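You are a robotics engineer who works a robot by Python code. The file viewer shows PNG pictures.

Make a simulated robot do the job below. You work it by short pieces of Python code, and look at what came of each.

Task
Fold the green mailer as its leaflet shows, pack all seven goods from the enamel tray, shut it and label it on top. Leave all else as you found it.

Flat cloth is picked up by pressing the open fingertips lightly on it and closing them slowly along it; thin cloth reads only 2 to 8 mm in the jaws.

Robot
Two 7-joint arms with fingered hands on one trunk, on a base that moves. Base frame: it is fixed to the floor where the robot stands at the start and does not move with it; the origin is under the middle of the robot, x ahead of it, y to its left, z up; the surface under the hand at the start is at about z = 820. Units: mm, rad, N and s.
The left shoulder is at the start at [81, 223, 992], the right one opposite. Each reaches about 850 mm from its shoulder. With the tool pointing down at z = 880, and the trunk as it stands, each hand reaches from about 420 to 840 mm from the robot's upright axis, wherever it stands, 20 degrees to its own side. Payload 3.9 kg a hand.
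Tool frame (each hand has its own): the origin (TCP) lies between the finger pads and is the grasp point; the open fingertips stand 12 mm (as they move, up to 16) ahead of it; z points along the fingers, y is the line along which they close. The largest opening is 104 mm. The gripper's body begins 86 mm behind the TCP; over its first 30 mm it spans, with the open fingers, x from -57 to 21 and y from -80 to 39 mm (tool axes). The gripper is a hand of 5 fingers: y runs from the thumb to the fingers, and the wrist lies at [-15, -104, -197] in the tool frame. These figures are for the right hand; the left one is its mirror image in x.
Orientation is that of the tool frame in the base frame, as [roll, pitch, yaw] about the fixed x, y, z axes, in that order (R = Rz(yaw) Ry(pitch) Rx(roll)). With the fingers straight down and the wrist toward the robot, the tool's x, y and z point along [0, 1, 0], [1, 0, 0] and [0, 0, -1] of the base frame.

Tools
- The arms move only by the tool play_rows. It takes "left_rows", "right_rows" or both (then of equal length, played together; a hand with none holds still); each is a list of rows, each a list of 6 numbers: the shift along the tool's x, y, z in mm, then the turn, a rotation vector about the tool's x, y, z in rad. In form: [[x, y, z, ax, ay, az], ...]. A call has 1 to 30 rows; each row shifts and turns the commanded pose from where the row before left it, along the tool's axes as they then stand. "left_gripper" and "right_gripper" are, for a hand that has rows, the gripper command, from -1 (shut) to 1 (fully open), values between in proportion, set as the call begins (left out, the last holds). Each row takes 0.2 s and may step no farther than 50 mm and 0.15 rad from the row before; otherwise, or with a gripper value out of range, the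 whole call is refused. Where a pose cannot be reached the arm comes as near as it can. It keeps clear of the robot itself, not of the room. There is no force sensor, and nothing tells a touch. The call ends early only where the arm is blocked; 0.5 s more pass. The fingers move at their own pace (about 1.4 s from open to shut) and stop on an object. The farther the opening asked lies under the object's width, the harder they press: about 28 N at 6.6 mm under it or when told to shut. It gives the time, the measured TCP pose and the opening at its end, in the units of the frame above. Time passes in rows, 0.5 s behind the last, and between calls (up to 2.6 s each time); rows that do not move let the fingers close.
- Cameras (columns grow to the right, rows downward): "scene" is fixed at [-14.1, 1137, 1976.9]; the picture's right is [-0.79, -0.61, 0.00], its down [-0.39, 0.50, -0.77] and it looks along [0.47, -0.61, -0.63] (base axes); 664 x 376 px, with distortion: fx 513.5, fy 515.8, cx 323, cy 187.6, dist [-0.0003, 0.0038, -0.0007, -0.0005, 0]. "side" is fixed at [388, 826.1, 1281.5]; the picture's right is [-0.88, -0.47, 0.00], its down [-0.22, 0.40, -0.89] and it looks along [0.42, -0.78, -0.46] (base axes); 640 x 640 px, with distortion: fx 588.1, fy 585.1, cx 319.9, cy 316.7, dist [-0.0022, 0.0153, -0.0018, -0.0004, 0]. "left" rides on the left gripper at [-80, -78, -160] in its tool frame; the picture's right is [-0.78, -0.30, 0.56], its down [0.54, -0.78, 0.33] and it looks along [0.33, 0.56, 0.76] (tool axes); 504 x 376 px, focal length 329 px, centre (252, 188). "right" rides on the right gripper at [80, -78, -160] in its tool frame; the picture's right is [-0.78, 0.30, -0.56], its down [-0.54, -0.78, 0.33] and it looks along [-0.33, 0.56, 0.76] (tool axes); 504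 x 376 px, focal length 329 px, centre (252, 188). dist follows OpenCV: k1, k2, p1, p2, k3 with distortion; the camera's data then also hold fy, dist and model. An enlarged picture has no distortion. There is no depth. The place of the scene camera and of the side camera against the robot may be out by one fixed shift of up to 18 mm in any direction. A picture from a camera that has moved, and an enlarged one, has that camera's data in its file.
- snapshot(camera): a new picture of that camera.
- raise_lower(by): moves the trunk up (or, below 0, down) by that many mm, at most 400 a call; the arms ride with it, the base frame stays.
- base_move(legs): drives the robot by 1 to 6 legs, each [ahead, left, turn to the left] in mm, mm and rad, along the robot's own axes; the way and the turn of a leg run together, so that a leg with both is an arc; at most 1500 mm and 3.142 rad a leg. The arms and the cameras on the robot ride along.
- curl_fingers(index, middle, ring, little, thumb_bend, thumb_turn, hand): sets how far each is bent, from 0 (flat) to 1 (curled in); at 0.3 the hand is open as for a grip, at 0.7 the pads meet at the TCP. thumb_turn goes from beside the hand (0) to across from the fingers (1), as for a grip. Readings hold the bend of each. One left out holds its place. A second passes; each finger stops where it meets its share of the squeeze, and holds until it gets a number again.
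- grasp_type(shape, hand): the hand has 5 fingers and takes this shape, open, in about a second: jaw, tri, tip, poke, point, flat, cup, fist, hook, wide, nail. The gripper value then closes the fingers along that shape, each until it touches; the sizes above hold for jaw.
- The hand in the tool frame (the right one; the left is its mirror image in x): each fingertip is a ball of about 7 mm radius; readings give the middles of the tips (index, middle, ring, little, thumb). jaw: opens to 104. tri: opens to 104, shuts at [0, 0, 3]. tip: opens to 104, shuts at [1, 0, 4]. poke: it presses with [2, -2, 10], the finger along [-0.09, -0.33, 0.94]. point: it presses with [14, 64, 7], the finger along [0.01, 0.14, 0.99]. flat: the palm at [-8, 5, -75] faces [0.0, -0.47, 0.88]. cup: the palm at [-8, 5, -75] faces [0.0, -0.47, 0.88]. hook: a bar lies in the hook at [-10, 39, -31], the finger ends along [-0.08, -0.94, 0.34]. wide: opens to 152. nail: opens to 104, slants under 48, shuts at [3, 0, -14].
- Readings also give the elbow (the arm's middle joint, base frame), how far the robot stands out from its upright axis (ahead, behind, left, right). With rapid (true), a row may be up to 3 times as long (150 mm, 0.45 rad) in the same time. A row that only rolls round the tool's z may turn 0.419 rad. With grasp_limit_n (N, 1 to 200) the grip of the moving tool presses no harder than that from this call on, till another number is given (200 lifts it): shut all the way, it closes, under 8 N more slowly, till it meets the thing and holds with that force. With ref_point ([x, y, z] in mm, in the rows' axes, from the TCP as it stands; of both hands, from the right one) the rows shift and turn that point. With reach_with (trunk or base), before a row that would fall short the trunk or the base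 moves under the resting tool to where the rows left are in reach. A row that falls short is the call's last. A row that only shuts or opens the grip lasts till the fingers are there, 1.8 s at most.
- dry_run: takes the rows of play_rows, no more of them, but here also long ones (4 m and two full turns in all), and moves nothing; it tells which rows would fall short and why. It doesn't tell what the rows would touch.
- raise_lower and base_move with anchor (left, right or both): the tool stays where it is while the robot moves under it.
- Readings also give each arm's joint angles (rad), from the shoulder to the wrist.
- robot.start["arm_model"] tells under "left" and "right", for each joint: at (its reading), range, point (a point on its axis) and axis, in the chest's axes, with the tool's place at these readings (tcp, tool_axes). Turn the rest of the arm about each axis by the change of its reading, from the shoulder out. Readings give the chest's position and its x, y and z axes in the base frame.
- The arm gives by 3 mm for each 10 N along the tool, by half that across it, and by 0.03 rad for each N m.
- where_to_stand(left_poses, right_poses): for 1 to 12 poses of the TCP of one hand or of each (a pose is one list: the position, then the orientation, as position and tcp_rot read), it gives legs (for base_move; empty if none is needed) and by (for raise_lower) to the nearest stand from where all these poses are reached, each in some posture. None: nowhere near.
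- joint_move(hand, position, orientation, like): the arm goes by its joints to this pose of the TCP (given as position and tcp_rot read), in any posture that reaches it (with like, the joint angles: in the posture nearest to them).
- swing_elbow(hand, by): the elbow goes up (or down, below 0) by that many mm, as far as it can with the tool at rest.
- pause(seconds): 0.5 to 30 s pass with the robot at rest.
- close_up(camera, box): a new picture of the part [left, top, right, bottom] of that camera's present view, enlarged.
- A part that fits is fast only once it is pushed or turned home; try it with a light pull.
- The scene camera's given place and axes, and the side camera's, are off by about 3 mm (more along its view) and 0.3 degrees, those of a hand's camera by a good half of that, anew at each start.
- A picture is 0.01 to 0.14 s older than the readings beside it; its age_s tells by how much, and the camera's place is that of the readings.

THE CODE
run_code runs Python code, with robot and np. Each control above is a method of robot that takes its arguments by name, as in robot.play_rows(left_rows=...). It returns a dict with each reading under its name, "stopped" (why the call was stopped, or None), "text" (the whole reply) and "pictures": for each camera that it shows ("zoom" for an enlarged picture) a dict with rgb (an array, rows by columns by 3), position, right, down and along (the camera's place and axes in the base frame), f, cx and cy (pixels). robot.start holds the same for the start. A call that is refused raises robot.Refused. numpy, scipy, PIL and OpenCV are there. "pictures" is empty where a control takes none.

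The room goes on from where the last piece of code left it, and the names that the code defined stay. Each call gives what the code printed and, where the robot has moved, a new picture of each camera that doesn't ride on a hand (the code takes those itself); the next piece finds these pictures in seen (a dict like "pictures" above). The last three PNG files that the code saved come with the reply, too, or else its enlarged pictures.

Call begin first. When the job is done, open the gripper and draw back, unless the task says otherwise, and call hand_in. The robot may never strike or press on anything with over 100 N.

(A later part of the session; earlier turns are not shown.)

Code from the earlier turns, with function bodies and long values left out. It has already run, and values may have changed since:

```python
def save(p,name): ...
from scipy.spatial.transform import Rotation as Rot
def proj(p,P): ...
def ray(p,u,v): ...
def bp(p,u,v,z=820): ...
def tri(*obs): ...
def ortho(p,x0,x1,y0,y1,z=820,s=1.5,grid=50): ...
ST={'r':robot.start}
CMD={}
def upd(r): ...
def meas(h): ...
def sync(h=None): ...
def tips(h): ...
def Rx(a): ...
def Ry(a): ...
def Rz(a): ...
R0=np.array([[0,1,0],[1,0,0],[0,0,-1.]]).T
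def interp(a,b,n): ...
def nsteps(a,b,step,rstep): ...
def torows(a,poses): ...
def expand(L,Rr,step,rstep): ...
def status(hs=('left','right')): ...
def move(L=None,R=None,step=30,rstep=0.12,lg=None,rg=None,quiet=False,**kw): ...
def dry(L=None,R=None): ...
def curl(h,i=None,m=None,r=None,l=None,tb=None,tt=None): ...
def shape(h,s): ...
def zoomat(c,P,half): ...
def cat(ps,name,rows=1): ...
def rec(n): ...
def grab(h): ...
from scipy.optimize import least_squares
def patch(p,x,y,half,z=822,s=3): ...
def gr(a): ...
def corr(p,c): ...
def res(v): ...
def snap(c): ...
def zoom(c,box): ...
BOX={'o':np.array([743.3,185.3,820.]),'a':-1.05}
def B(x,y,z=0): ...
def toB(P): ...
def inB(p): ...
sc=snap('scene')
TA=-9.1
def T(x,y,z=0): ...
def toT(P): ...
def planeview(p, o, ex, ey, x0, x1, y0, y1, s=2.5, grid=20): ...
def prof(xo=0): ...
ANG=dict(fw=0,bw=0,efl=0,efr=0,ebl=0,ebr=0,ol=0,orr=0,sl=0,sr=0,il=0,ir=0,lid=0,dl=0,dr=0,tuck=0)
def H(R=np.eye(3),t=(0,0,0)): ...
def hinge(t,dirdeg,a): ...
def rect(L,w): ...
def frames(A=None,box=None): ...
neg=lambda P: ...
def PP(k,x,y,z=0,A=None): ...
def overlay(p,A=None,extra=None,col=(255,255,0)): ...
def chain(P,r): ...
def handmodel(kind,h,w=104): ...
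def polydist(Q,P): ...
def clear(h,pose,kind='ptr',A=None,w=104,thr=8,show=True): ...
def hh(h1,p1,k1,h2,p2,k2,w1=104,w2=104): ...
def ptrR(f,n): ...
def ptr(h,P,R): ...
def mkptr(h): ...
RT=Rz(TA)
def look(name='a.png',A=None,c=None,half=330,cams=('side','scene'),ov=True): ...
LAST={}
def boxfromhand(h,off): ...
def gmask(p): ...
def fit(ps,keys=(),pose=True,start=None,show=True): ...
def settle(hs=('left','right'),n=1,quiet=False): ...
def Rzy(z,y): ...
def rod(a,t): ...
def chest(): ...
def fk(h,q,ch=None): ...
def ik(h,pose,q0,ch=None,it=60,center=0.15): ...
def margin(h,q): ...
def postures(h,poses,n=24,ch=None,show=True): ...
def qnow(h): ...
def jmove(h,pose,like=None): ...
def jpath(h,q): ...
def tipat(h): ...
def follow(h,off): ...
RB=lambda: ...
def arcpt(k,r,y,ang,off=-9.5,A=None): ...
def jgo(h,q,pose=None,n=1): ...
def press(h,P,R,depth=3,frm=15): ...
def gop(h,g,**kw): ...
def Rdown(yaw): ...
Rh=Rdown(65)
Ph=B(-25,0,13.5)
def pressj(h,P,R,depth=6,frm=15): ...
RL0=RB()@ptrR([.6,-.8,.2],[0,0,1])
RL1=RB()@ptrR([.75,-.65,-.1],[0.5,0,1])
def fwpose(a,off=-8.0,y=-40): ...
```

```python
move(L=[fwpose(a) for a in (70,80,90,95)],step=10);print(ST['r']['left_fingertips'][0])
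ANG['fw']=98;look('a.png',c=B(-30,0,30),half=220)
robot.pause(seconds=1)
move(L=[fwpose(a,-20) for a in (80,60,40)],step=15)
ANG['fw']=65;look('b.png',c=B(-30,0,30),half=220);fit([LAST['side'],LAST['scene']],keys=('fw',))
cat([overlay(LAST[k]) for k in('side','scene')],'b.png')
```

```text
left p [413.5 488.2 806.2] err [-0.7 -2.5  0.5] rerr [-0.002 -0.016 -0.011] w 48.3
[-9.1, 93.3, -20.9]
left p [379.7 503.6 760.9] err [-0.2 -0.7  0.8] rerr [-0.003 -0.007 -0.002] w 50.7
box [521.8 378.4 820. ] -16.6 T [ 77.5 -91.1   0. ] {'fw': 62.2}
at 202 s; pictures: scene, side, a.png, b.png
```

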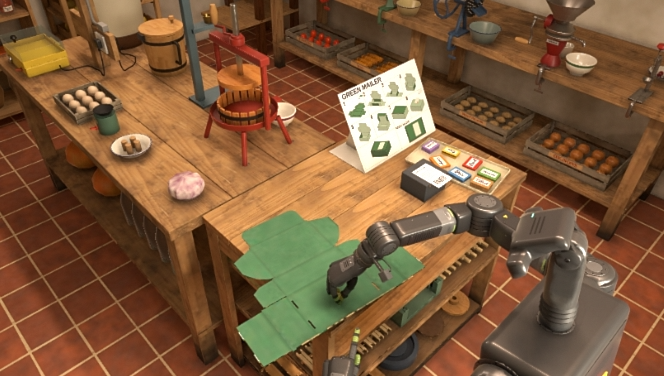

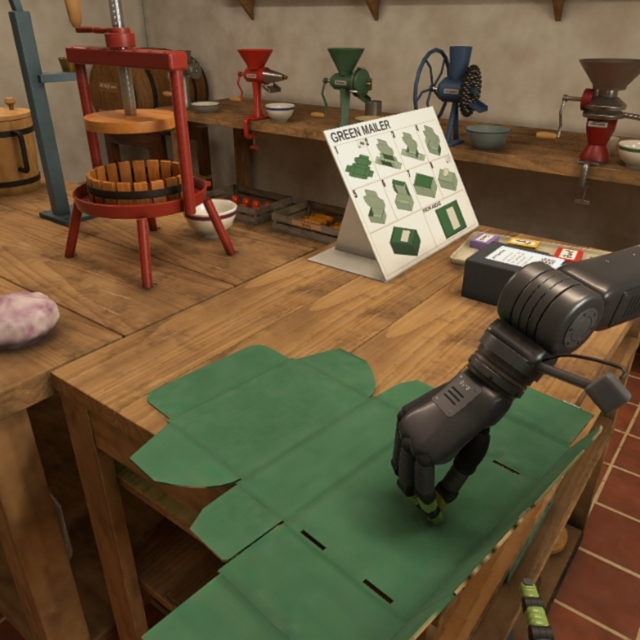

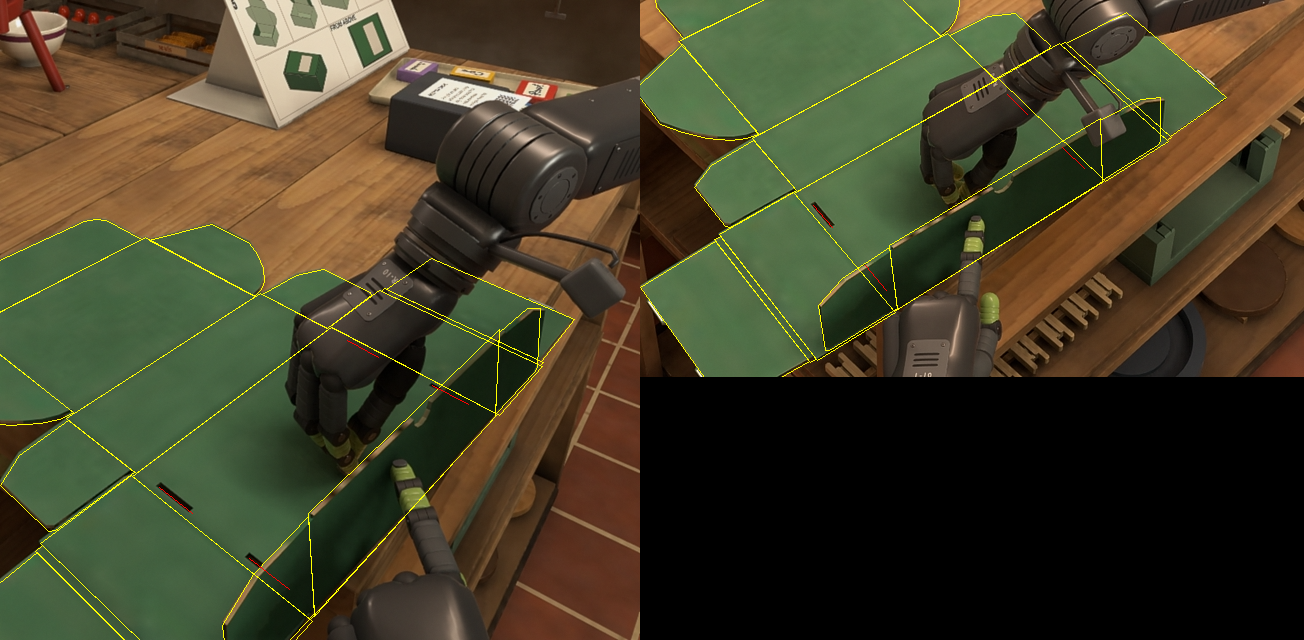

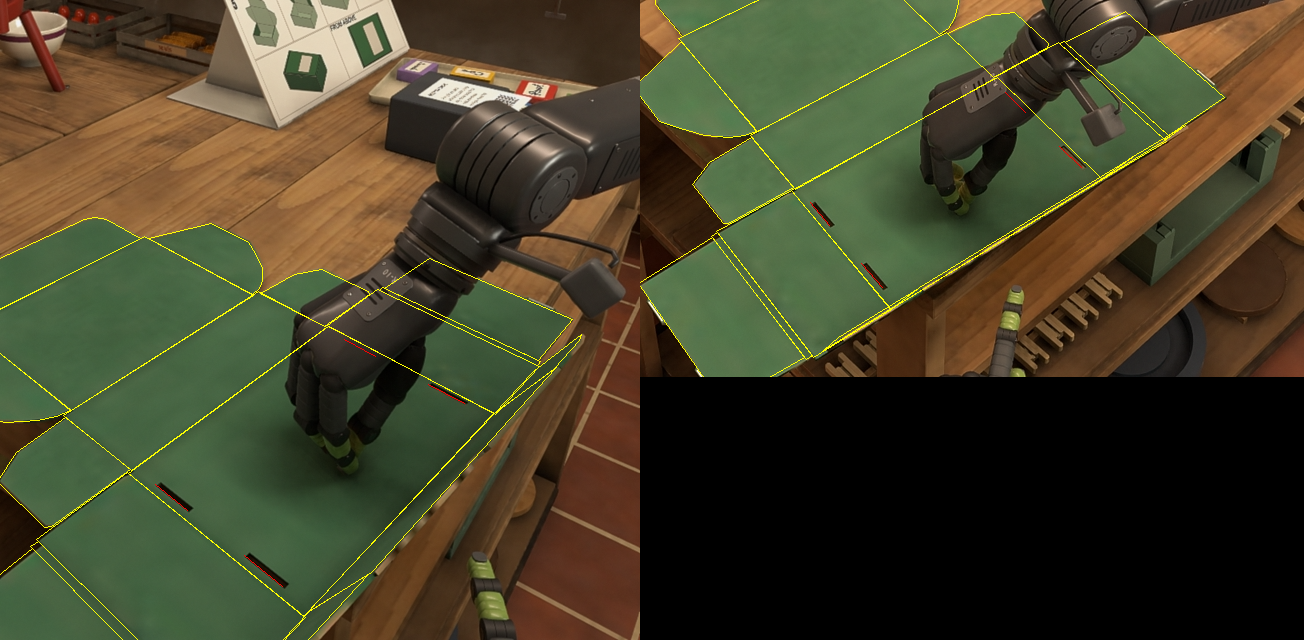

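```python
BOX['o']=np.array([518.8,379.3,820]);BOX['a']=-16.2
move(R=[(B(-25,0,35),Rh)],step=15)
Ph=B(12,0,16);Rh=Rdown(75)
clear('right',(Ph,Rh),'jaw',A={'fw':128},w=0,thr=25)
print(hh('right',(Ph,Rh),'jaw','left',fwpose(125),'ptr',w1=0))
pressj('right',Ph,Rh,6)
move(L=[fwpose(a,-10) for a in (50,60)]+[fwpose(a) for a in (70,80,90,100,110,117,123)],step=10);print(ST['r']['left_fingertips'][0],toB(tipat('left')))
ANG['fw']=124;look('a.png',c=B(-30,0,30),half=220)
move(L=[fwpose(a,-12) for a in (110,95,80,65)],step=15)
ANG['fw']=90;look('b.png',c=B(-30,0,30),half=220,cams=('side','scene','left'))
```

```text
right p [497.5 386.  855.1] err [ 2.7 -0.3  0.1] rerr [ 0.002  0.005 -0.003] w 0.0
    right [(3, 'fist', 'base'), (3, 'index', 'base'), (4, 'thumb', 'base'), (5, 'fist', 'table'), (5, 'index', 'table'), (6, 'thumb', 'table'), (23, 'thumb', 'fw')]
48
right p [531.4 375.5 834.4] err [ 1.1 -0.5  4.4] rerr [ 0.006 -0.01  -0.001] w 0.0
tips [[7.3, 9.2, 9.8], [21.9, -1.7, 11.2], [41.6, -4.2, 14.1], [56.6, -5.5, 26.3], [12.5, 4.1, 14.3]]
left p [435.  483.6 808.4] err [1.3 0.1 3.5] rerr [-0.006 -0.018 -0.002] w 49.8
[-13.6, 96.1, -22.9] [-51.22603942  38.07169239  59.40796795]
left p [395.  498.9 789. ] err [ 2.2 -0.9 -0.5] rerr [-0.004 -0.005  0.003] w 50.5
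at 209 s; pictures: scene, side, a.png, b.png
```

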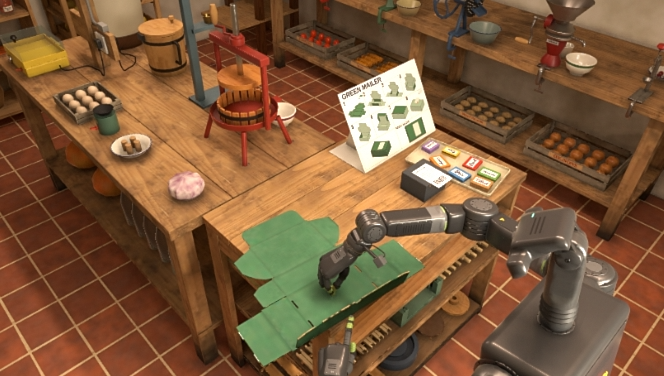

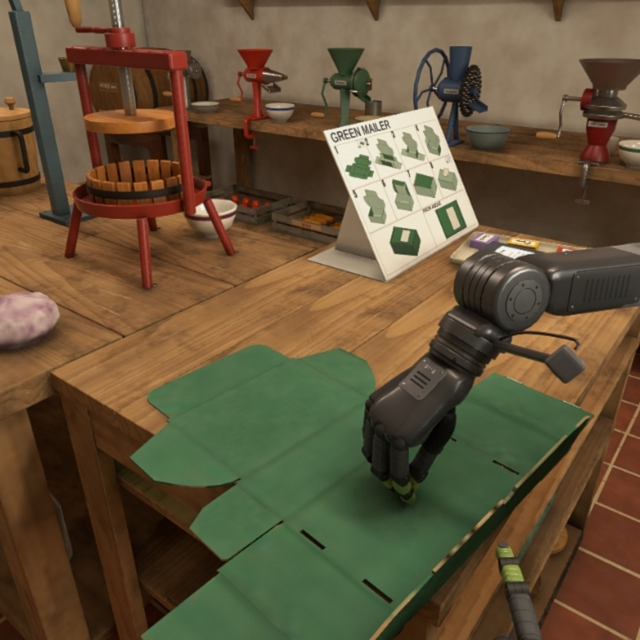

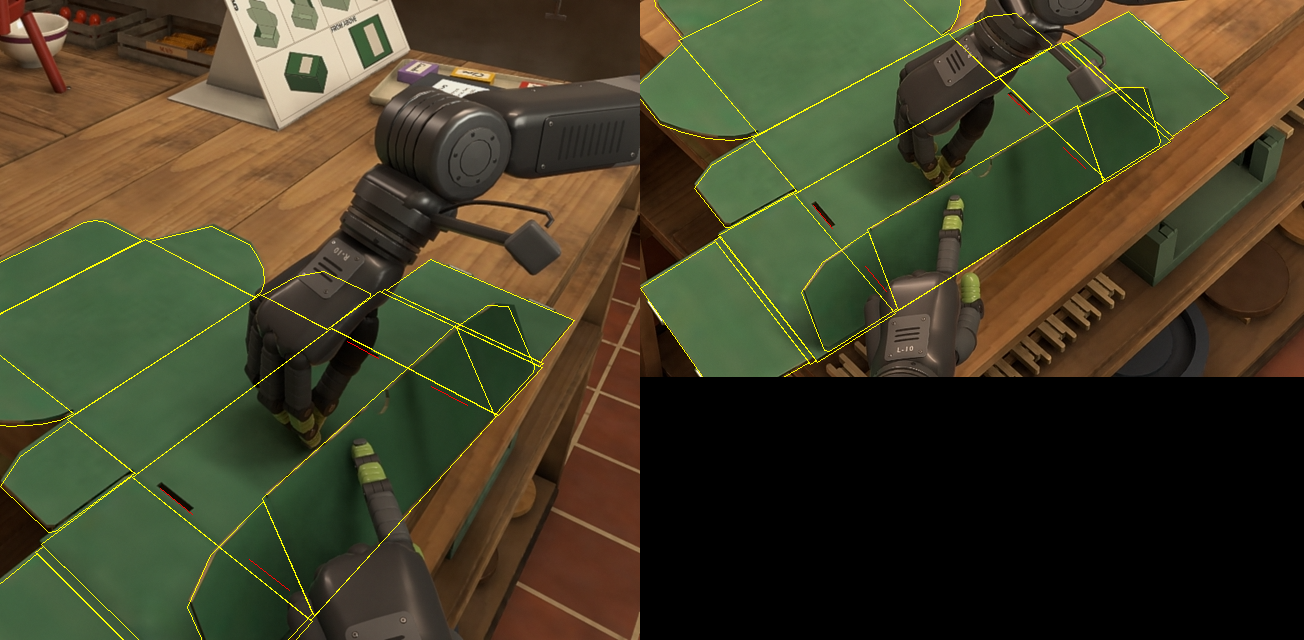

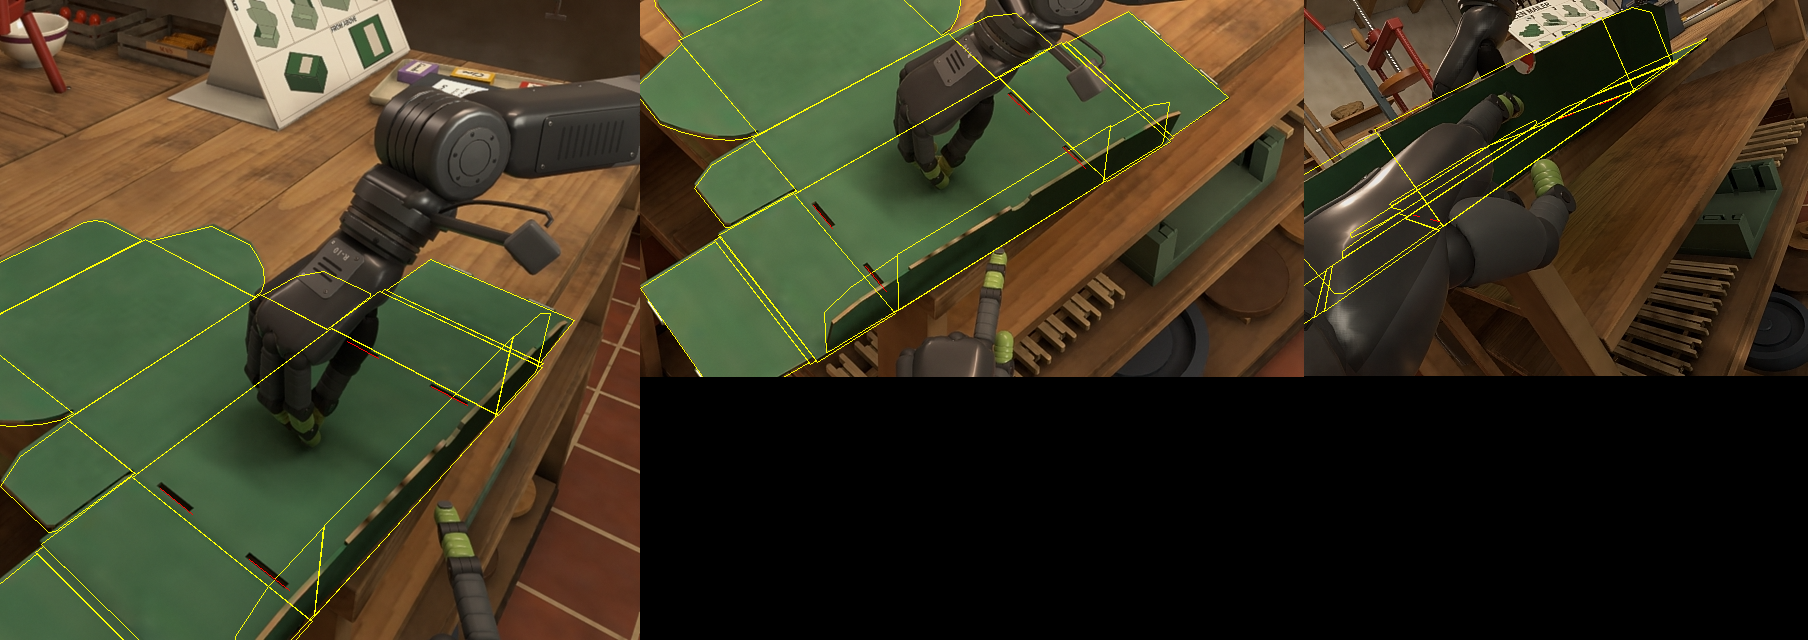

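```python
def pfit(obs,keys=(),pose=False):
    def un(v):
        n=3 if pose else 0
        box={'o':BOX['o']+([v[0],v[1],0] if pose else 0),'a':BOX['a']+(v[2] if pose else 0)}
        return box,{k:ANG[k]+v[n+i] for i,k in enumerate(keys)}
    def rs(v):
        box,A=un(v);F=frames(A,box);out=[]
        for p,k,xy,uv in obs:
            xy=np.atleast_2d(np.array(xy,float));u=proj(p,(np.c_[xy,np.zeros(len(xy)),np.ones(len(xy))]@F[k].T)[:,:3])
            if len(u)==1: out+=list(u[0]-uv)
            else:
                d=u[1]-u[0];d/=np.linalg.norm(d);e=np.array(uv)-u[0];out.append(d[0]*e[1]-d[1]*e[0])
        return np.r_[out,v*0.001]
    s=least_squares(rs,np.zeros(len(keys)+(3 if pose else 0)));box,A=un(s.x);BOX.update(box);ANG.update(A)
    print('box',BOX['o'].round(1),round(BOX['a'],1),'T',toT(BOX['o']).round(1),{k:round(float(ANG[k]),1) for k in keys},'res',s.fun[:len(s.fun)-len(s.x)].round(1))
pfit([(LAST['side'],'fw',(77,-114.5),(347,543))],('fw',))
RL2=RB()@ptrR([.7,-.55,-.45],[0.5,0,1])
def fwpose(a,off=-8.0,y=-40):
    if a<=90:
        t=np.clip(a/120,0,1);R=RL0@Rot.from_rotvec(Rot.from_matrix(RL0.T@RL1).as_rotvec()*t).as_matrix()
    else:
        Ra=RL0@Rot.from_rotvec(Rot.from_matrix(RL0.T@RL1).as_rotvec()*.75).as_matrix()
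        R=Ra@Rot.from_rotvec(Rot.from_matrix(Ra.T@RL2).as_rotvec()*(a-90)/55).as_matrix()
    return ptr('left',arcpt('fw',60,y,a,off),R)
for a in(110,125,135,145,150):
    clear('left',fwpose(a),A={'fw':a},thr=10);clear('right',meas('right'),'jaw',A={'fw':a},w=0,thr=25);print(hh('right',meas('right'),'jaw','left',fwpose(a),'ptr',w1=0))
dry(L=[fwpose(a) for a in (80,100,120,145)])
```

```text
box [518.8 379.3 820. ] -16.2 T [ 74.4 -90.7   0. ] {'fw': 78.8} res [-0.1  0.1]
    left [(-1, 'index', 'fw')]
    right [(2, 'fist', 'base'), (3, 'index', 'base'), (3, 'thumb', 'base'), (4, 'fist', 'table'), (5, 'index', 'table'), (5, 'thumb', 'table')]
63
    left [(-1, 'index', 'fw')]
    right [(2, 'fist', 'base'), (3, 'index', 'base'), (3, 'thumb', 'base'), (4, 'fist', 'table'), (5, 'index', 'table'), (5, 'thumb', 'table')]
49
    left [(-1, 'index', 'fw')]
    right [(2, 'fist', 'base'), (3, 'index', 'base'), (3, 'thumb', 'base'), (4, 'fist', 'table'), (5, 'index', 'table'), (5, 'thumb', 'table'), (18, 'thumb', 'fw')]
40
    left [(-1, 'index', 'fw')]
    right [(2, 'fist', 'base'), (3, 'index', 'base'), (3, 'thumb', 'base'), (4, 'fist', 'table'), (5, 'index', 'table'), (5, 'thumb', 'table'), (11, 'thumb', 'fw'), (20, 'index', 'fw')]
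32
    left [(-1, 'index', 'fw')]
    right [(2, 'fist', 'base'), (3, 'index', 'base'), (3, 'thumb', 'base'), (4, 'fist', 'table'), (5, 'index', 'table'), (5, 'thumb', 'table'), (8, 'thumb', 'fw'), (16, 'index', 'fw')]
29
every row is in reach
left fingertips at the last pose, as now bent (base frame): [[500.0, 425.0, 863.0], [446.0, 520.0, 872.0], [454.0, 534.0, 873.0], [464.0, 542.0, 875.0], [450.0, 467.0, 856.0]]
at 209 s; pictures: scene, side
```

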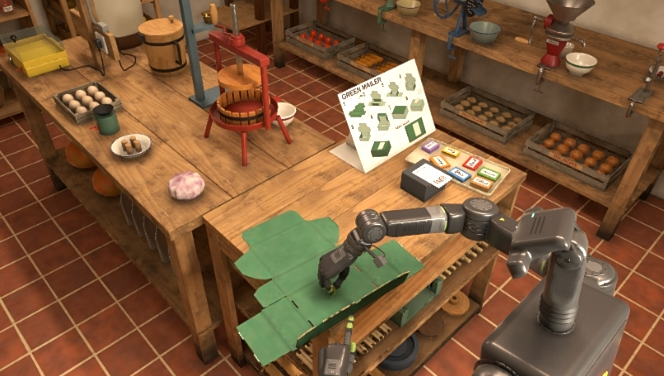

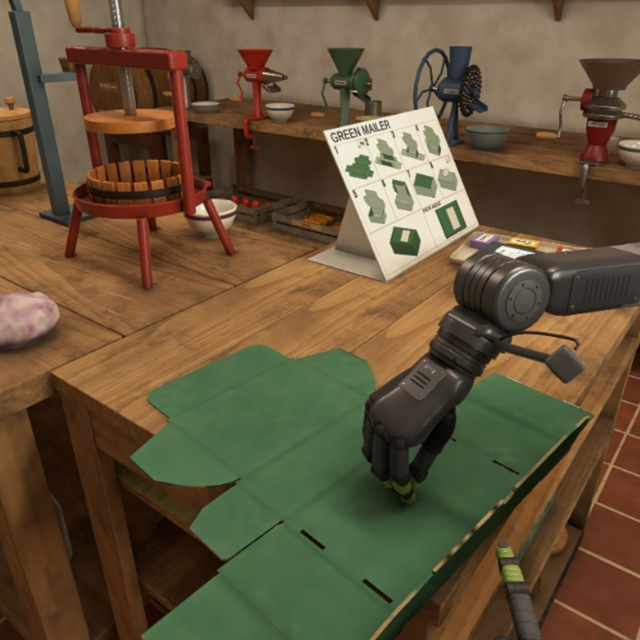

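```python
move(L=[fwpose(a) for a in (75,90,105,120,130,136,141)],step=10);print(ST['r']['left_fingertips'][0],toB(tipat('left')))
ANG['fw']=141;look('a.png',c=B(-30,0,30),half=220)
move(L=[fwpose(a,-12) for a in (130,115,100,85,70)],step=15)
ANG['fw']=90;look('b.png',c=B(-30,0,30),half=220)
```

```text
left p [437.1 491.9 823.4] err [ 0.  -2.4  2.9] rerr [-0.004 -0.019 -0.006] w 58.5
[-8.6, 103.0, -34.4] [-28.08964132  39.46819464  58.84744727]
left p [398.1 498.7 792.2] err [ 2.8 -0.1 -1. ] rerr [-0.002 -0.006 -0.005] w 49.5
at 216 s; pictures: scene, side, a.png, b.png
```

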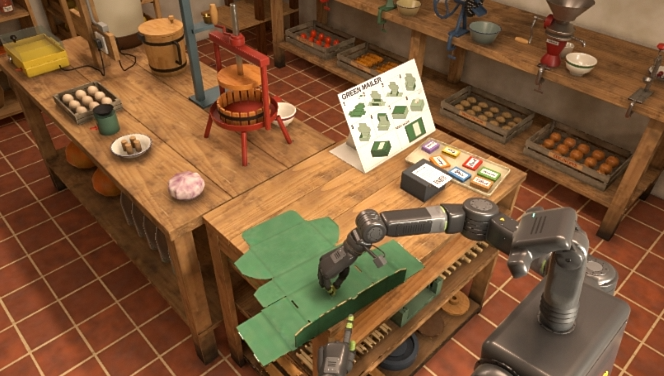

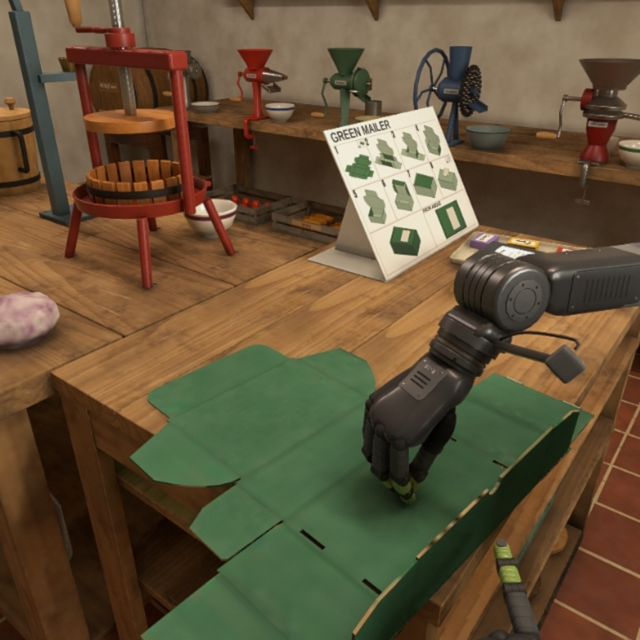

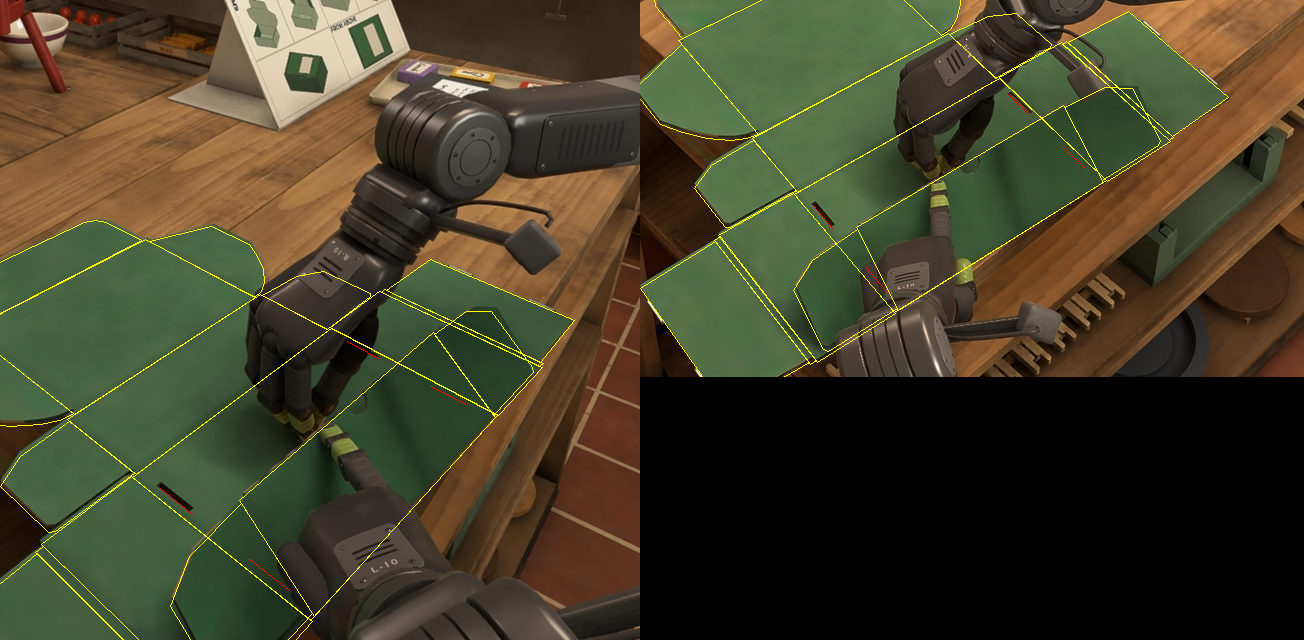

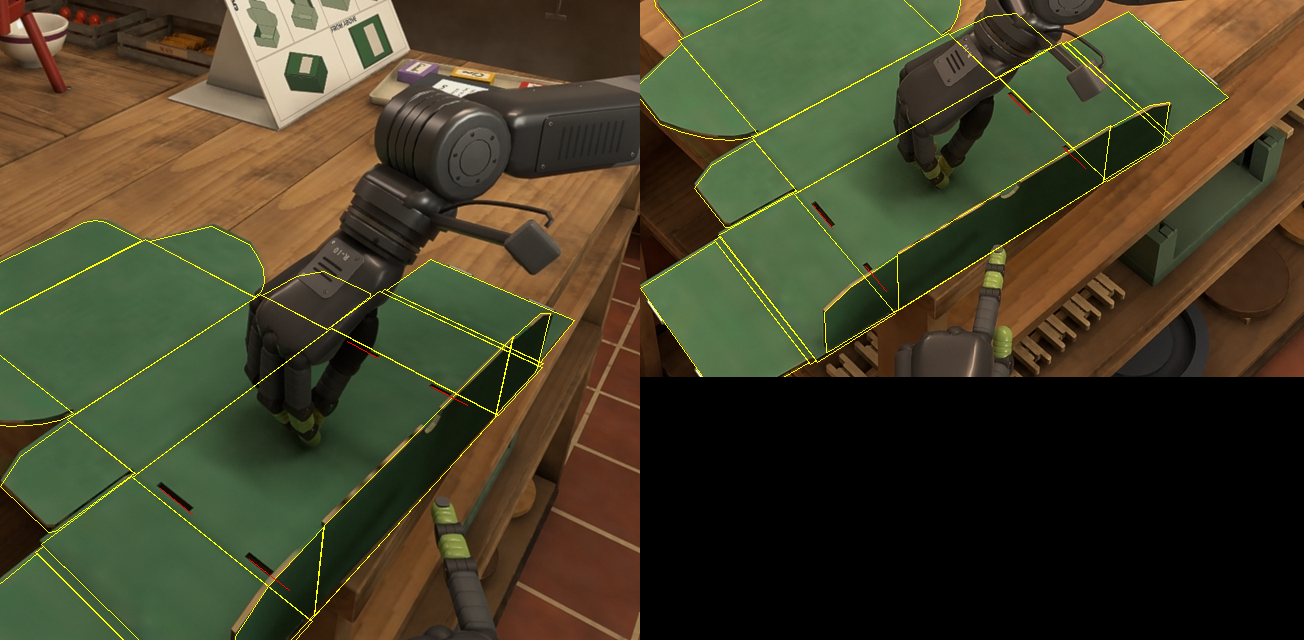

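```python
ANG['fw']=90;ANG['efl']=3
move(L=[ptr('left',B(-190,170,40),RL0),ptr('left',B(-190,330,60),RB()@ptrR([.6,-.8,0],[0,0,1]))],R=[(B(0,0,160),Rdown(75)),(B(0,-30,170),Rdown(15))])
r=upd(robot.base_move(legs=[[100,50,0]]));sync();print(r['stopped'],toT([*r['robot x, y, heading'][:2],0]),toT(r['chest position']))
def bwpose(a,r=66,y=92,off=-8.5,tilt=0.25):
    t=np.radians(a);N=np.array([-np.sin(t),0,np.cos(t)]);U=np.array([np.cos(t),0,np.sin(t)])
    u=0.3-0.45*np.clip(a/100,0,1)
    R=RB()@ptrR(np.array([0,-.93,0])+tilt*N+u*U,N)
    return ptr('left',arcpt('bw',r,y,a,off),R)
path=[(0,118,200,-30),(0,118,132,-30),(0,118,132,-8.5),(10,118,132,-8.5),(20,118,130,-8.5),(25,90,100,-8.5),(30,68,92,-8.5)]+[(a,68,92,-8.5) for a in (45,60,75,90,105,120,135,143)]
for a,r_,y,off in path: print(a,end='');clear('left',bwpose(a,r_,y,off),A={'bw':a},thr=8)
o=postures('left',[bwpose(*p) for p in path]);print(qnow('left'))
```

```text
left p [421.  808.  802.8] err [ 2.9 -3.   0. ] rerr [-0.002 -0.005 -0.001] w 50.7
right p [510.3 346.6 988. ] err [-0.1 -3.9 -2. ] rerr [-0.    -0.007  0.001] w 0.0
None [-382.46250328 -121.72154116 -820.        ] [-369.29826804 -119.81552162  247.2       ]
0    left []
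0    left []
0    left [(0, 'index', 'dl')]
10    left [(0, 'index', 'dl')]
20    left [(0, 'index', 'dl')]
25    left [(0, 'index', 'lid'), (1, 'index', 'dl'), (7, 'index', 'bw')]
30    left [(0, 'index', 'bw'), (3, 'index', 'ebl'), (4, 'index', 'lid'), (6, 'index', 'dl')]
45    left [(0, 'index', 'bw'), (3, 'index', 'ebl'), (4, 'index', 'lid'), (6, 'index', 'dl')]
60    left [(0, 'index', 'bw'), (3, 'index', 'ebl'), (4, 'index', 'lid'), (5, 'index', 'dl')]
75    left [(0, 'index', 'bw'), (3, 'index', 'ebl'), (4, 'index', 'lid'), (4, 'index', 'dl')]
90    left [(0, 'index', 'bw'), (3, 'index', 'ebl'), (3, 'index', 'lid'), (4, 'index', 'dl')]
105    left [(0, 'index', 'bw'), (3, 'index', 'lid'), (3, 'index', 'ebl'), (3, 'index', 'dl')]
120    left [(0, 'index', 'bw'), (3, 'index', 'lid'), (3, 'index', 'ebl'), (3, 'index', 'dl')]
135    left [(0, 'index', 'bw'), (3, 'index', 'lid'), (3, 'index', 'ebl'), (3, 'index', 'dl')]
143    left [(0, 'index', 'bw'), (3, 'index', 'lid'), (3, 'index', 'ebl'), (3, 'index', 'dl')]
[ 0.164  0.86   0.595  1.227 -1.14   1.745  1.714]
at 221 s; pictures: scene, side
```

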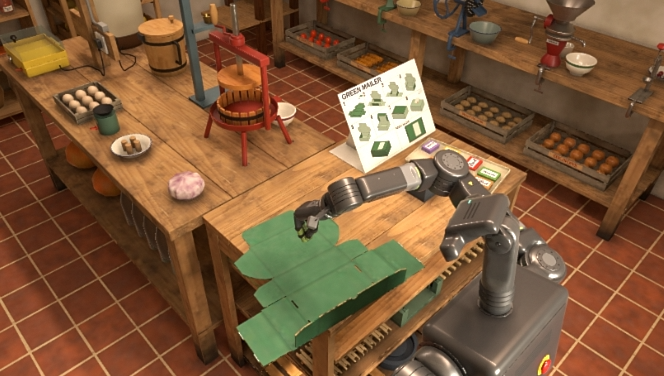

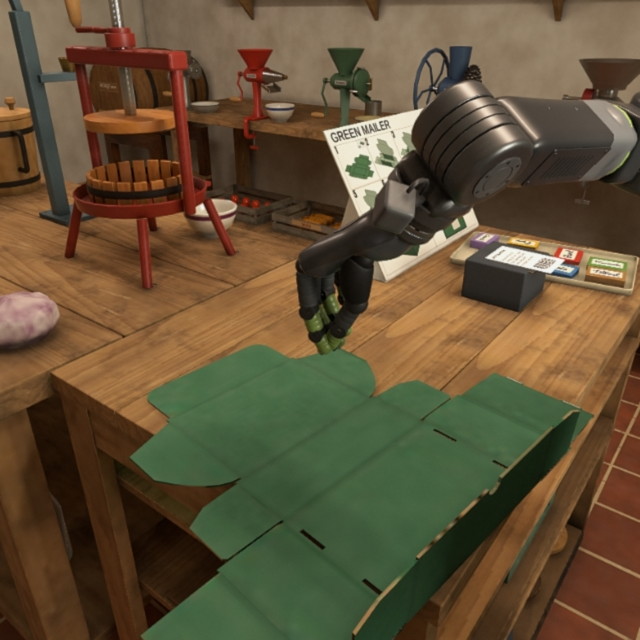

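```python
sh=fk('left',qnow('left'))[2][1];print('shoulder',toT(sh))
for p in path:
    P,R=bwpose(*p);w=P+R@[15,-104,-197];print(p,toT(w).round(),round(np.linalg.norm(w-sh)))
ps_=fk('left',qnow('left'))[2];print(np.linalg.norm(ps_[3]-ps_[1]),np.linalg.norm(ps_[5]-ps_[3]))
def pose6(p): return [float(v) for v in np.r_[p[0],Rot.from_matrix(p[1]).as_euler('xyz')]]
print(robot.where_to_stand(left_poses=[pose6(bwpose(*p)) for p in path[1::2]],right_poses=[pose6((B(5,0,10),Rdown(15)))])['text'])
```

```text
shoulder [-330.67432536  102.13456436  241.28758817]
(0, 118, 200, -30) [271. 343. -77.] 722
(0, 118, 132, -30) [262. 276. -77.] 695
(0, 118, 132, -8.5) [262. 276. -55.] 685
(10, 118, 132, -8.5) [283. 275. -42.] 698
(20, 118, 130, -8.5) [300. 273. -23.] 705
(25, 90, 100, -8.5) [278. 246. -24.] 680
(30, 68, 92, -8.5) [266. 240. -25.] 667
(45, 68, 92, -8.5) [283. 238.   7.] 671
(60, 68, 92, -8.5) [288. 237.  47.] 663
(75, 68, 92, -8.5) [278. 236.  88.] 642
(90, 68, 92, -8.5) [252. 236. 125.] 609
(105, 68, 92, -8.5) [214. 238. 148.] 569
(120, 68, 92, -8.5) [176. 242. 148.] 534
(135, 68, 92, -8.5) [139. 247. 139.] 502
(143, 68, 92, -8.5) [120. 249. 130.] 487
328.234729431457 303.05752795974473
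legs: [[75.0, 0.0, 0.0], [0.0, 0.0, -0.262]]
by: -100.0
at 221 s; pictures: scene, side
```

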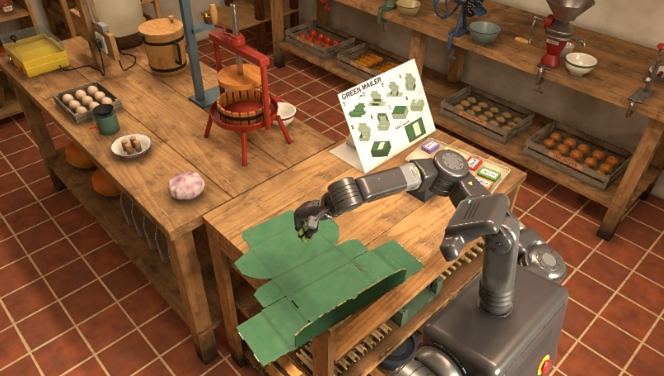

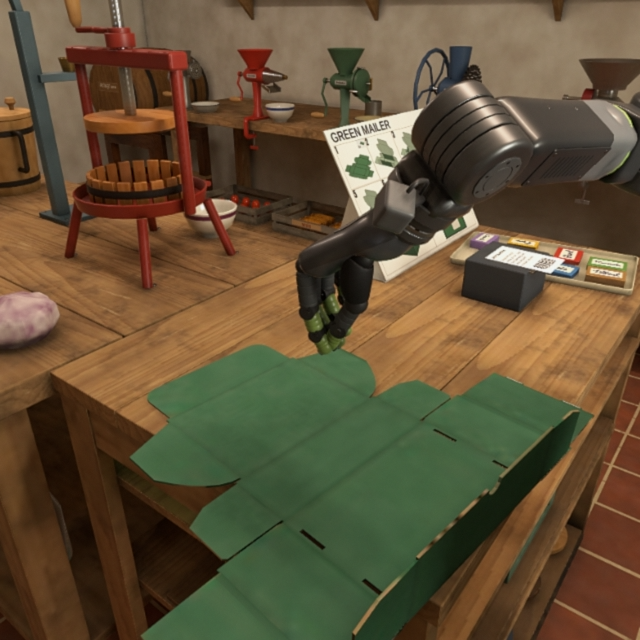

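```python
save(zoom('scene',[300,226,600,376]),'b.png')
cat([ortho(sc,-200,700,-500,600,z=z,s=0.7,grid=100) for z in (150,300)],'a.png')
```

```text
at 221 s; pictures: b.png, a.png
```

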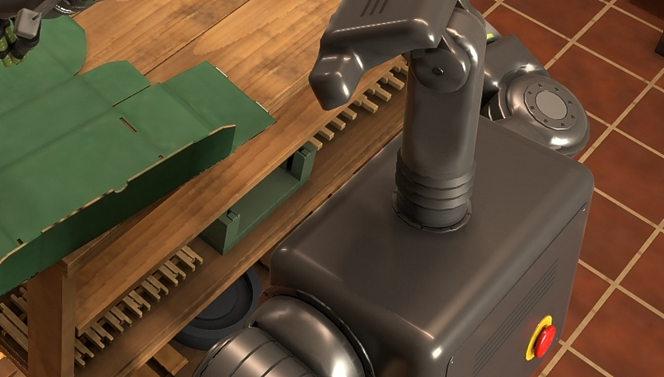

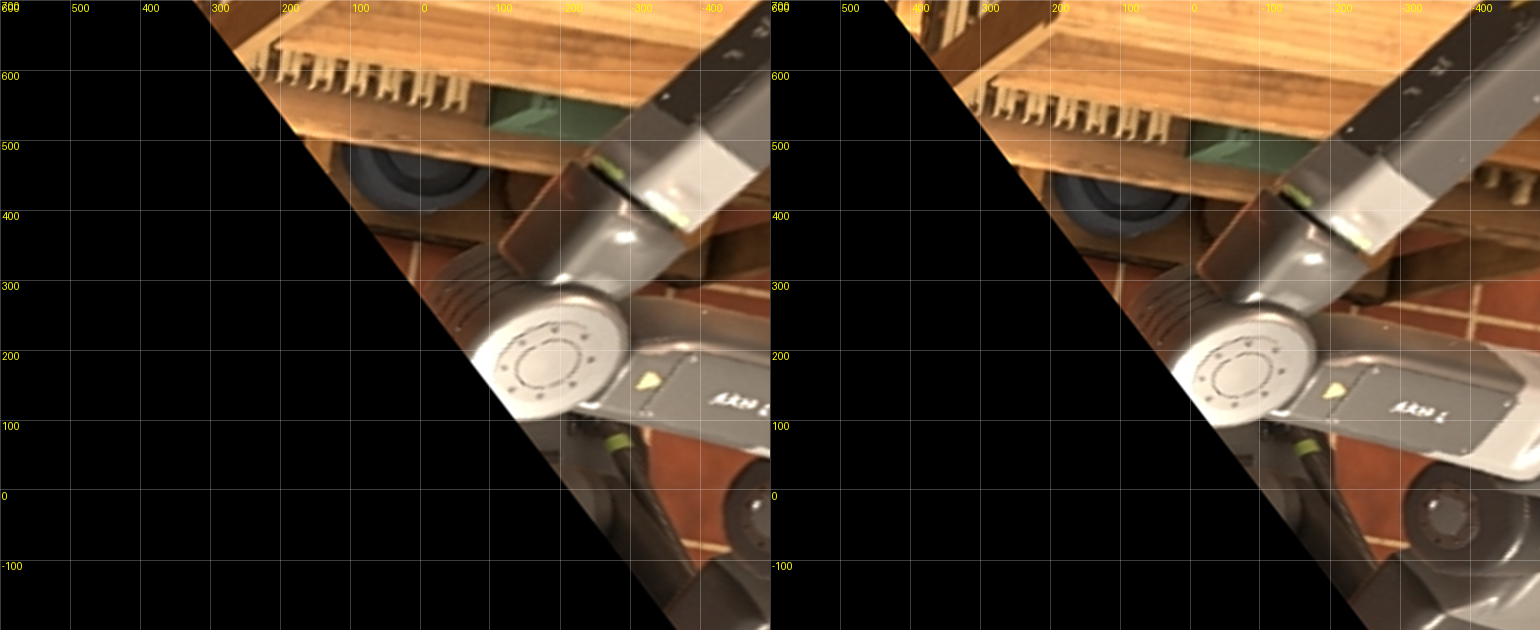

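```python
def robT():
    r=ST['r']['robot x, y, heading'];return toT([r[0],r[1],820])[:2],np.degrees(r[2])-TA
def drive(tx,ty,hd,turn_first=False):
    (x,y),a=robT();d=np.array([tx-x,ty-y,0.]);da=np.radians(hd-a)
    if turn_first: v=d@Rz(hd);legs=[[0,0,da],[v[0],v[1],0]]
    else: v=d@Rz(a);legs=[[v[0],v[1],0],[0,0,da]]
    legs=[[float(u) for u in l] for l in legs if np.hypot(l[0],l[1])>3 or abs(l[2])>.01]
    r=upd(robot.base_move(legs=legs));sync();print('drive',r['stopped'],robT())
print(toT(meas('left')[0]),toT(meas('right')[0]))
move(L=[(CMD['left'][0]+RT@[-20,60,60],None)],R=[(T(20,-180,200),None)])
drive(-365,150,-22)
r=upd(robot.raise_lower(by=-30));sync();print(toT(r['chest position']),toT(meas('left')[0]),toT(meas('right')[0]),toT(r['left_elbow']))
o=postures('left',[bwpose(*p) for p in path]);print(qnow('left'))
postures('right',[(B(5,0,60),Rdown(15)),(B(5,0,10),Rdown(15)),(B(0,-215,10),Rdown(45))]);print(qnow('right'))
```

```text
[ 10.59407744 367.60225179 -18.4       ] [171.66133704 -73.98152042 168.7       ]
left p [517.8 904.4 862. ] err [-0.2  0.1  0.4] rerr [-0.001 -0.001  0.006] w 50.7
right p [ 450.4  300.1 1022.8] err [-0.6  0.4  2.8] rerr [-0.    -0.002  0.   ] w 0.0
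drive None (array([-369.6725255 ,  153.76867005]), np.float64(-21.61053781901213))
[-342.42587894  146.79011355  217.4       ] [180.09785794 532.18207558  12.5       ] [-13.18471634 -44.14083433 174.8       ] [-126.5673552   635.27808446  118.5       ]
left * m 0.48 err 0 [ 0.85  0.69 -0.76  0.99 -0.47  0.93  1.27] -> [ 0.97  0.96 -0.85  2.03 -1.11  0.42 -0.18] elbowT [  5. 460.  11.]
left   m -0.75 err 37 [ 0.71  0.29  0.15  0.99  1.72 -1.29 -1.58] -> [ 0.62  0.52 -0.24  2.03  1.57 -0.94 -3.  ] elbowT [-30. 367. -52.]
left   m -9.16 err 458 [ 1.4   0.78 -1.98  0.99 -2.45 -0.98 -2.42] -> [ 1.46  1.08 -1.4   2.06 -2.86 -0.3  -3.  ] elbowT [ 65. 457. 114.]
[-0.166  1.26   0.531  1.072 -0.611  1.672  1.529]
right * m 0.50 err 0 [ 1.76  0.69 -1.41  2.    1.16 -1.27  0.85] -> [ 1.38  1.01 -1.03  1.56  1.71 -1.23 -0.59] elbowT [-213. -351.  213.]
right   m 0.00 err 0 [-0.82  2.54  1.05  2.    1.35 -0.8   1.02] -> [-0.91  2.17  0.88  1.56  2.32 -0.78 -0.84] elbowT [-227. -323.  350.]
right   m -4.40 err 220 [ 1.95  0.69 -1.63  2.   -1.91  1.12 -2.23] -> [ 1.29  0.94 -0.86  1.52 -1.51  1.32 -3.  ] elbowT [-219. -351.  258.]
right   m -5.28 err 264 [-0.79  2.55  1.02  2.   -1.78  0.77 -2.11] -> [-1.15  2.09  1.51  1.51 -1.08  1.02 -3.  ] elbowT [-228. -319.  358.]
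[ 1.878  0.489 -1.058  2.227  1.316 -1.939  1.443]
at 227 s; pictures: scene, side
```

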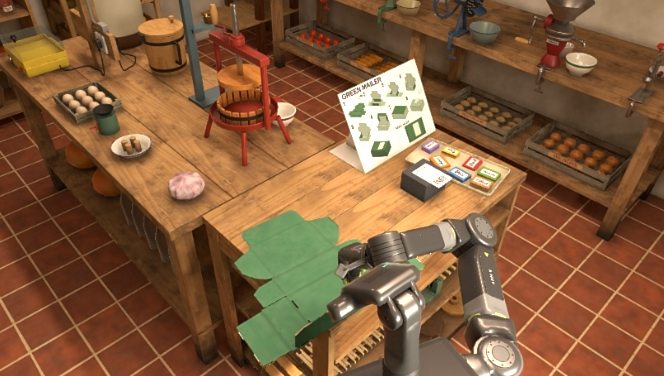

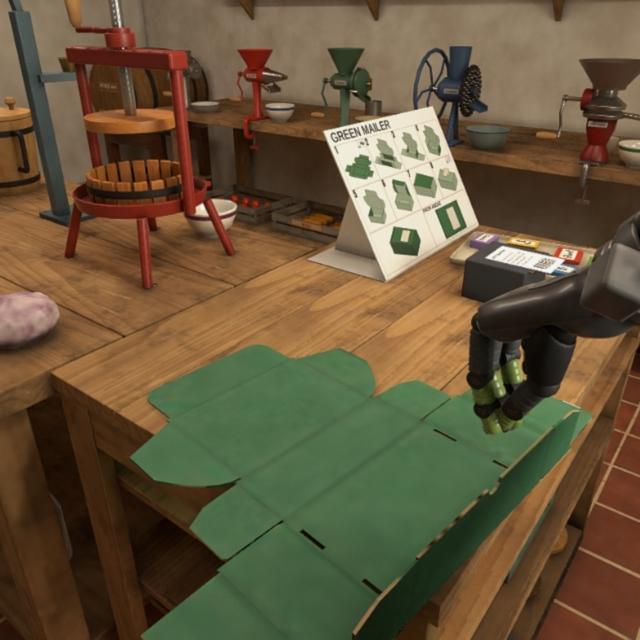

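```python
Rh=Rdown(15);Ph=B(5,-10,15.5)
for a in (100,110):clear('right',(Ph,Rh),'jaw',A={'bw':a},w=0,thr=25)
move(R=[(B(5,-10,170),Rh),(Ph+[0,0,40],Rh)]);pressj('right',Ph,Rh,6.5)
d=dry(L=[bwpose(0,118,280,-35)]+[bwpose(*p) for p in path])
if 'every row' in d['text']:
    move(L=[bwpose(0,118,280,-35),bwpose(0,118,200,-30)]);settle('left')
    move(L=[bwpose(*p) for p in path[1:5]],step=10)
    ANG['bw']=19;look('a.png',c=B(120,30,30),half=260,cams=('side','scene','left'))
```

```text
right [(2, 'fist', 'base'), (3, 'index', 'base'), (4, 'thumb', 'base'), (4, 'fist', 'table'), (5, 'index', 'table'), (6, 'thumb', 'table'), (13, 'palm', 'lid'), (14, 'fist', 'lid'), (15, 'fist', 'bw'), (21, 'index', 'lid'), (22, 'index', 'bw'), (23, 'palm', 'bw')]
    right [(-5, 'palm', 'lid'), (-4, 'fist', 'lid'), (2, 'fist', 'bw'), (2, 'fist', 'base'), (3, 'index', 'lid'), (3, 'index', 'base'), (4, 'thumb', 'base'), (4, 'fist', 'table'), (5, 'index', 'table'), (6, 'thumb', 'table'), (9, 'index', 'bw'), (16, 'palm', 'bw')]
right p [520.7 368.7 876.6] err [-0.1  0.4  1.1] rerr [ 0.002 -0.003  0.001] w 0.0
right p [521.7 366.2 835.2] err [ 0.9 -2.1  6.2] rerr [-0.004 -0.006  0.   ] w 0.0
tips [[11.5, -2.0, 10.6], [9.4, -20.1, 11.9], [17.2, -38.4, 14.8], [23.6, -52.1, 27.0], [9.8, -9.1, 15.1]]
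every row is in reach
left fingertips at the last pose, as now bent (base frame): [[569.0, 459.0, 869.0], [601.0, 538.0, 940.0], [589.0, 544.0, 949.0], [578.0, 549.0, 953.0], [609.0, 491.0, 910.0]]
left p [774.9 554.3 702.2] err [ 2.  -3.4  1.2] rerr [-0.001 -0.002 -0.   ] w 50.6
left p [771.  558.2 699.8] err [-1.9  0.5 -1.2] rerr [-0.001 -0.002 -0.   ] w 50.6
left p [780.7 485.5 769.8] err [-1.7  4.1  0.2] rerr [0.    0.002 0.001] w 50.9
at 240 s; pictures: scene, side, a.png
```

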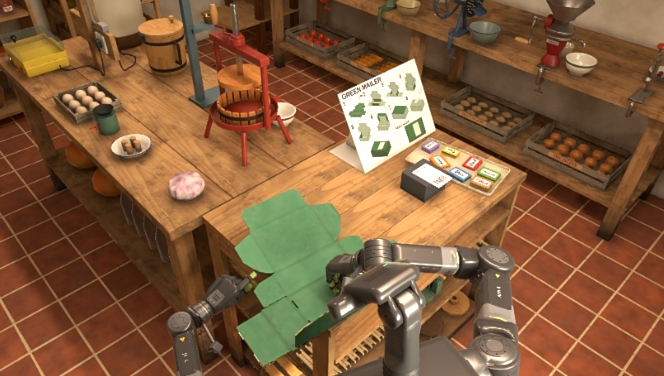

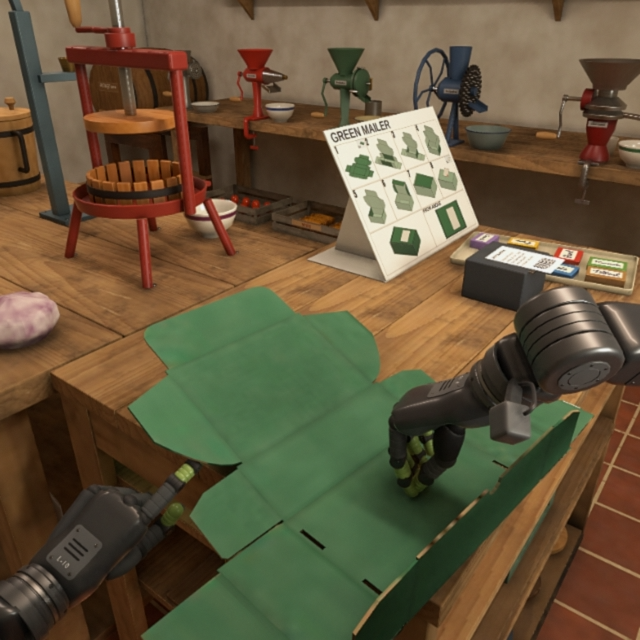

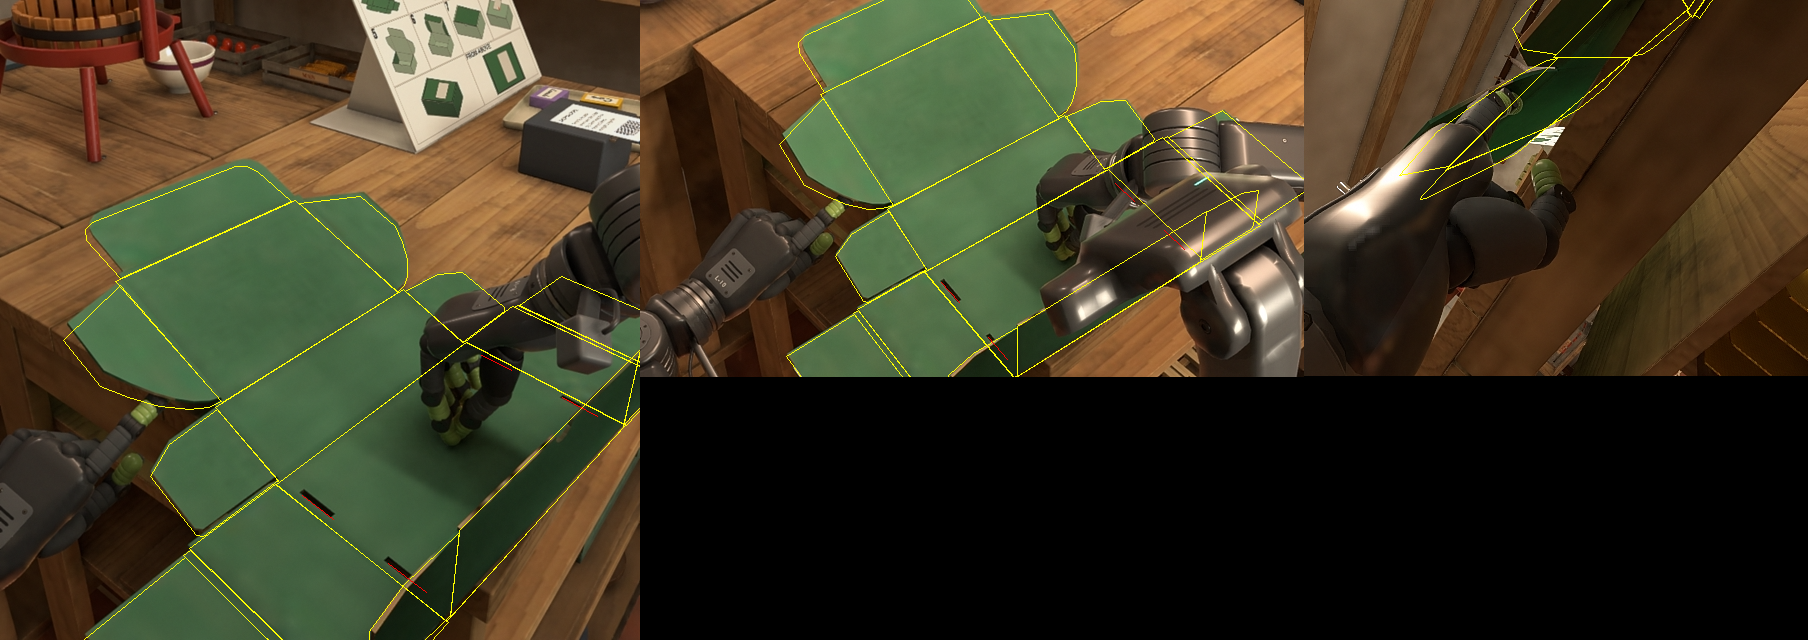

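```python
move(L=[bwpose(20,105,100),bwpose(22,80,92),bwpose(26,66,90)]+[bwpose(a,66,90) for a in (35,45,60)],step=10);print(ST['r']['left_fingertips'][0],toB(tipat('left')))
ANG['bw']=58;look('a.png',c=B(100,30,100),half=260,cams=('side','scene'))
```

```text
left p [746.9 448.  837. ] err [-1.3  0.3 -1.1] rerr [ 0.002 -0.001  0.002] w 49.9
[-14.3, 94.2, -23.4] [116.71713834  89.23689076  49.86718619]
at 244 s; pictures: scene, side, a.png
```

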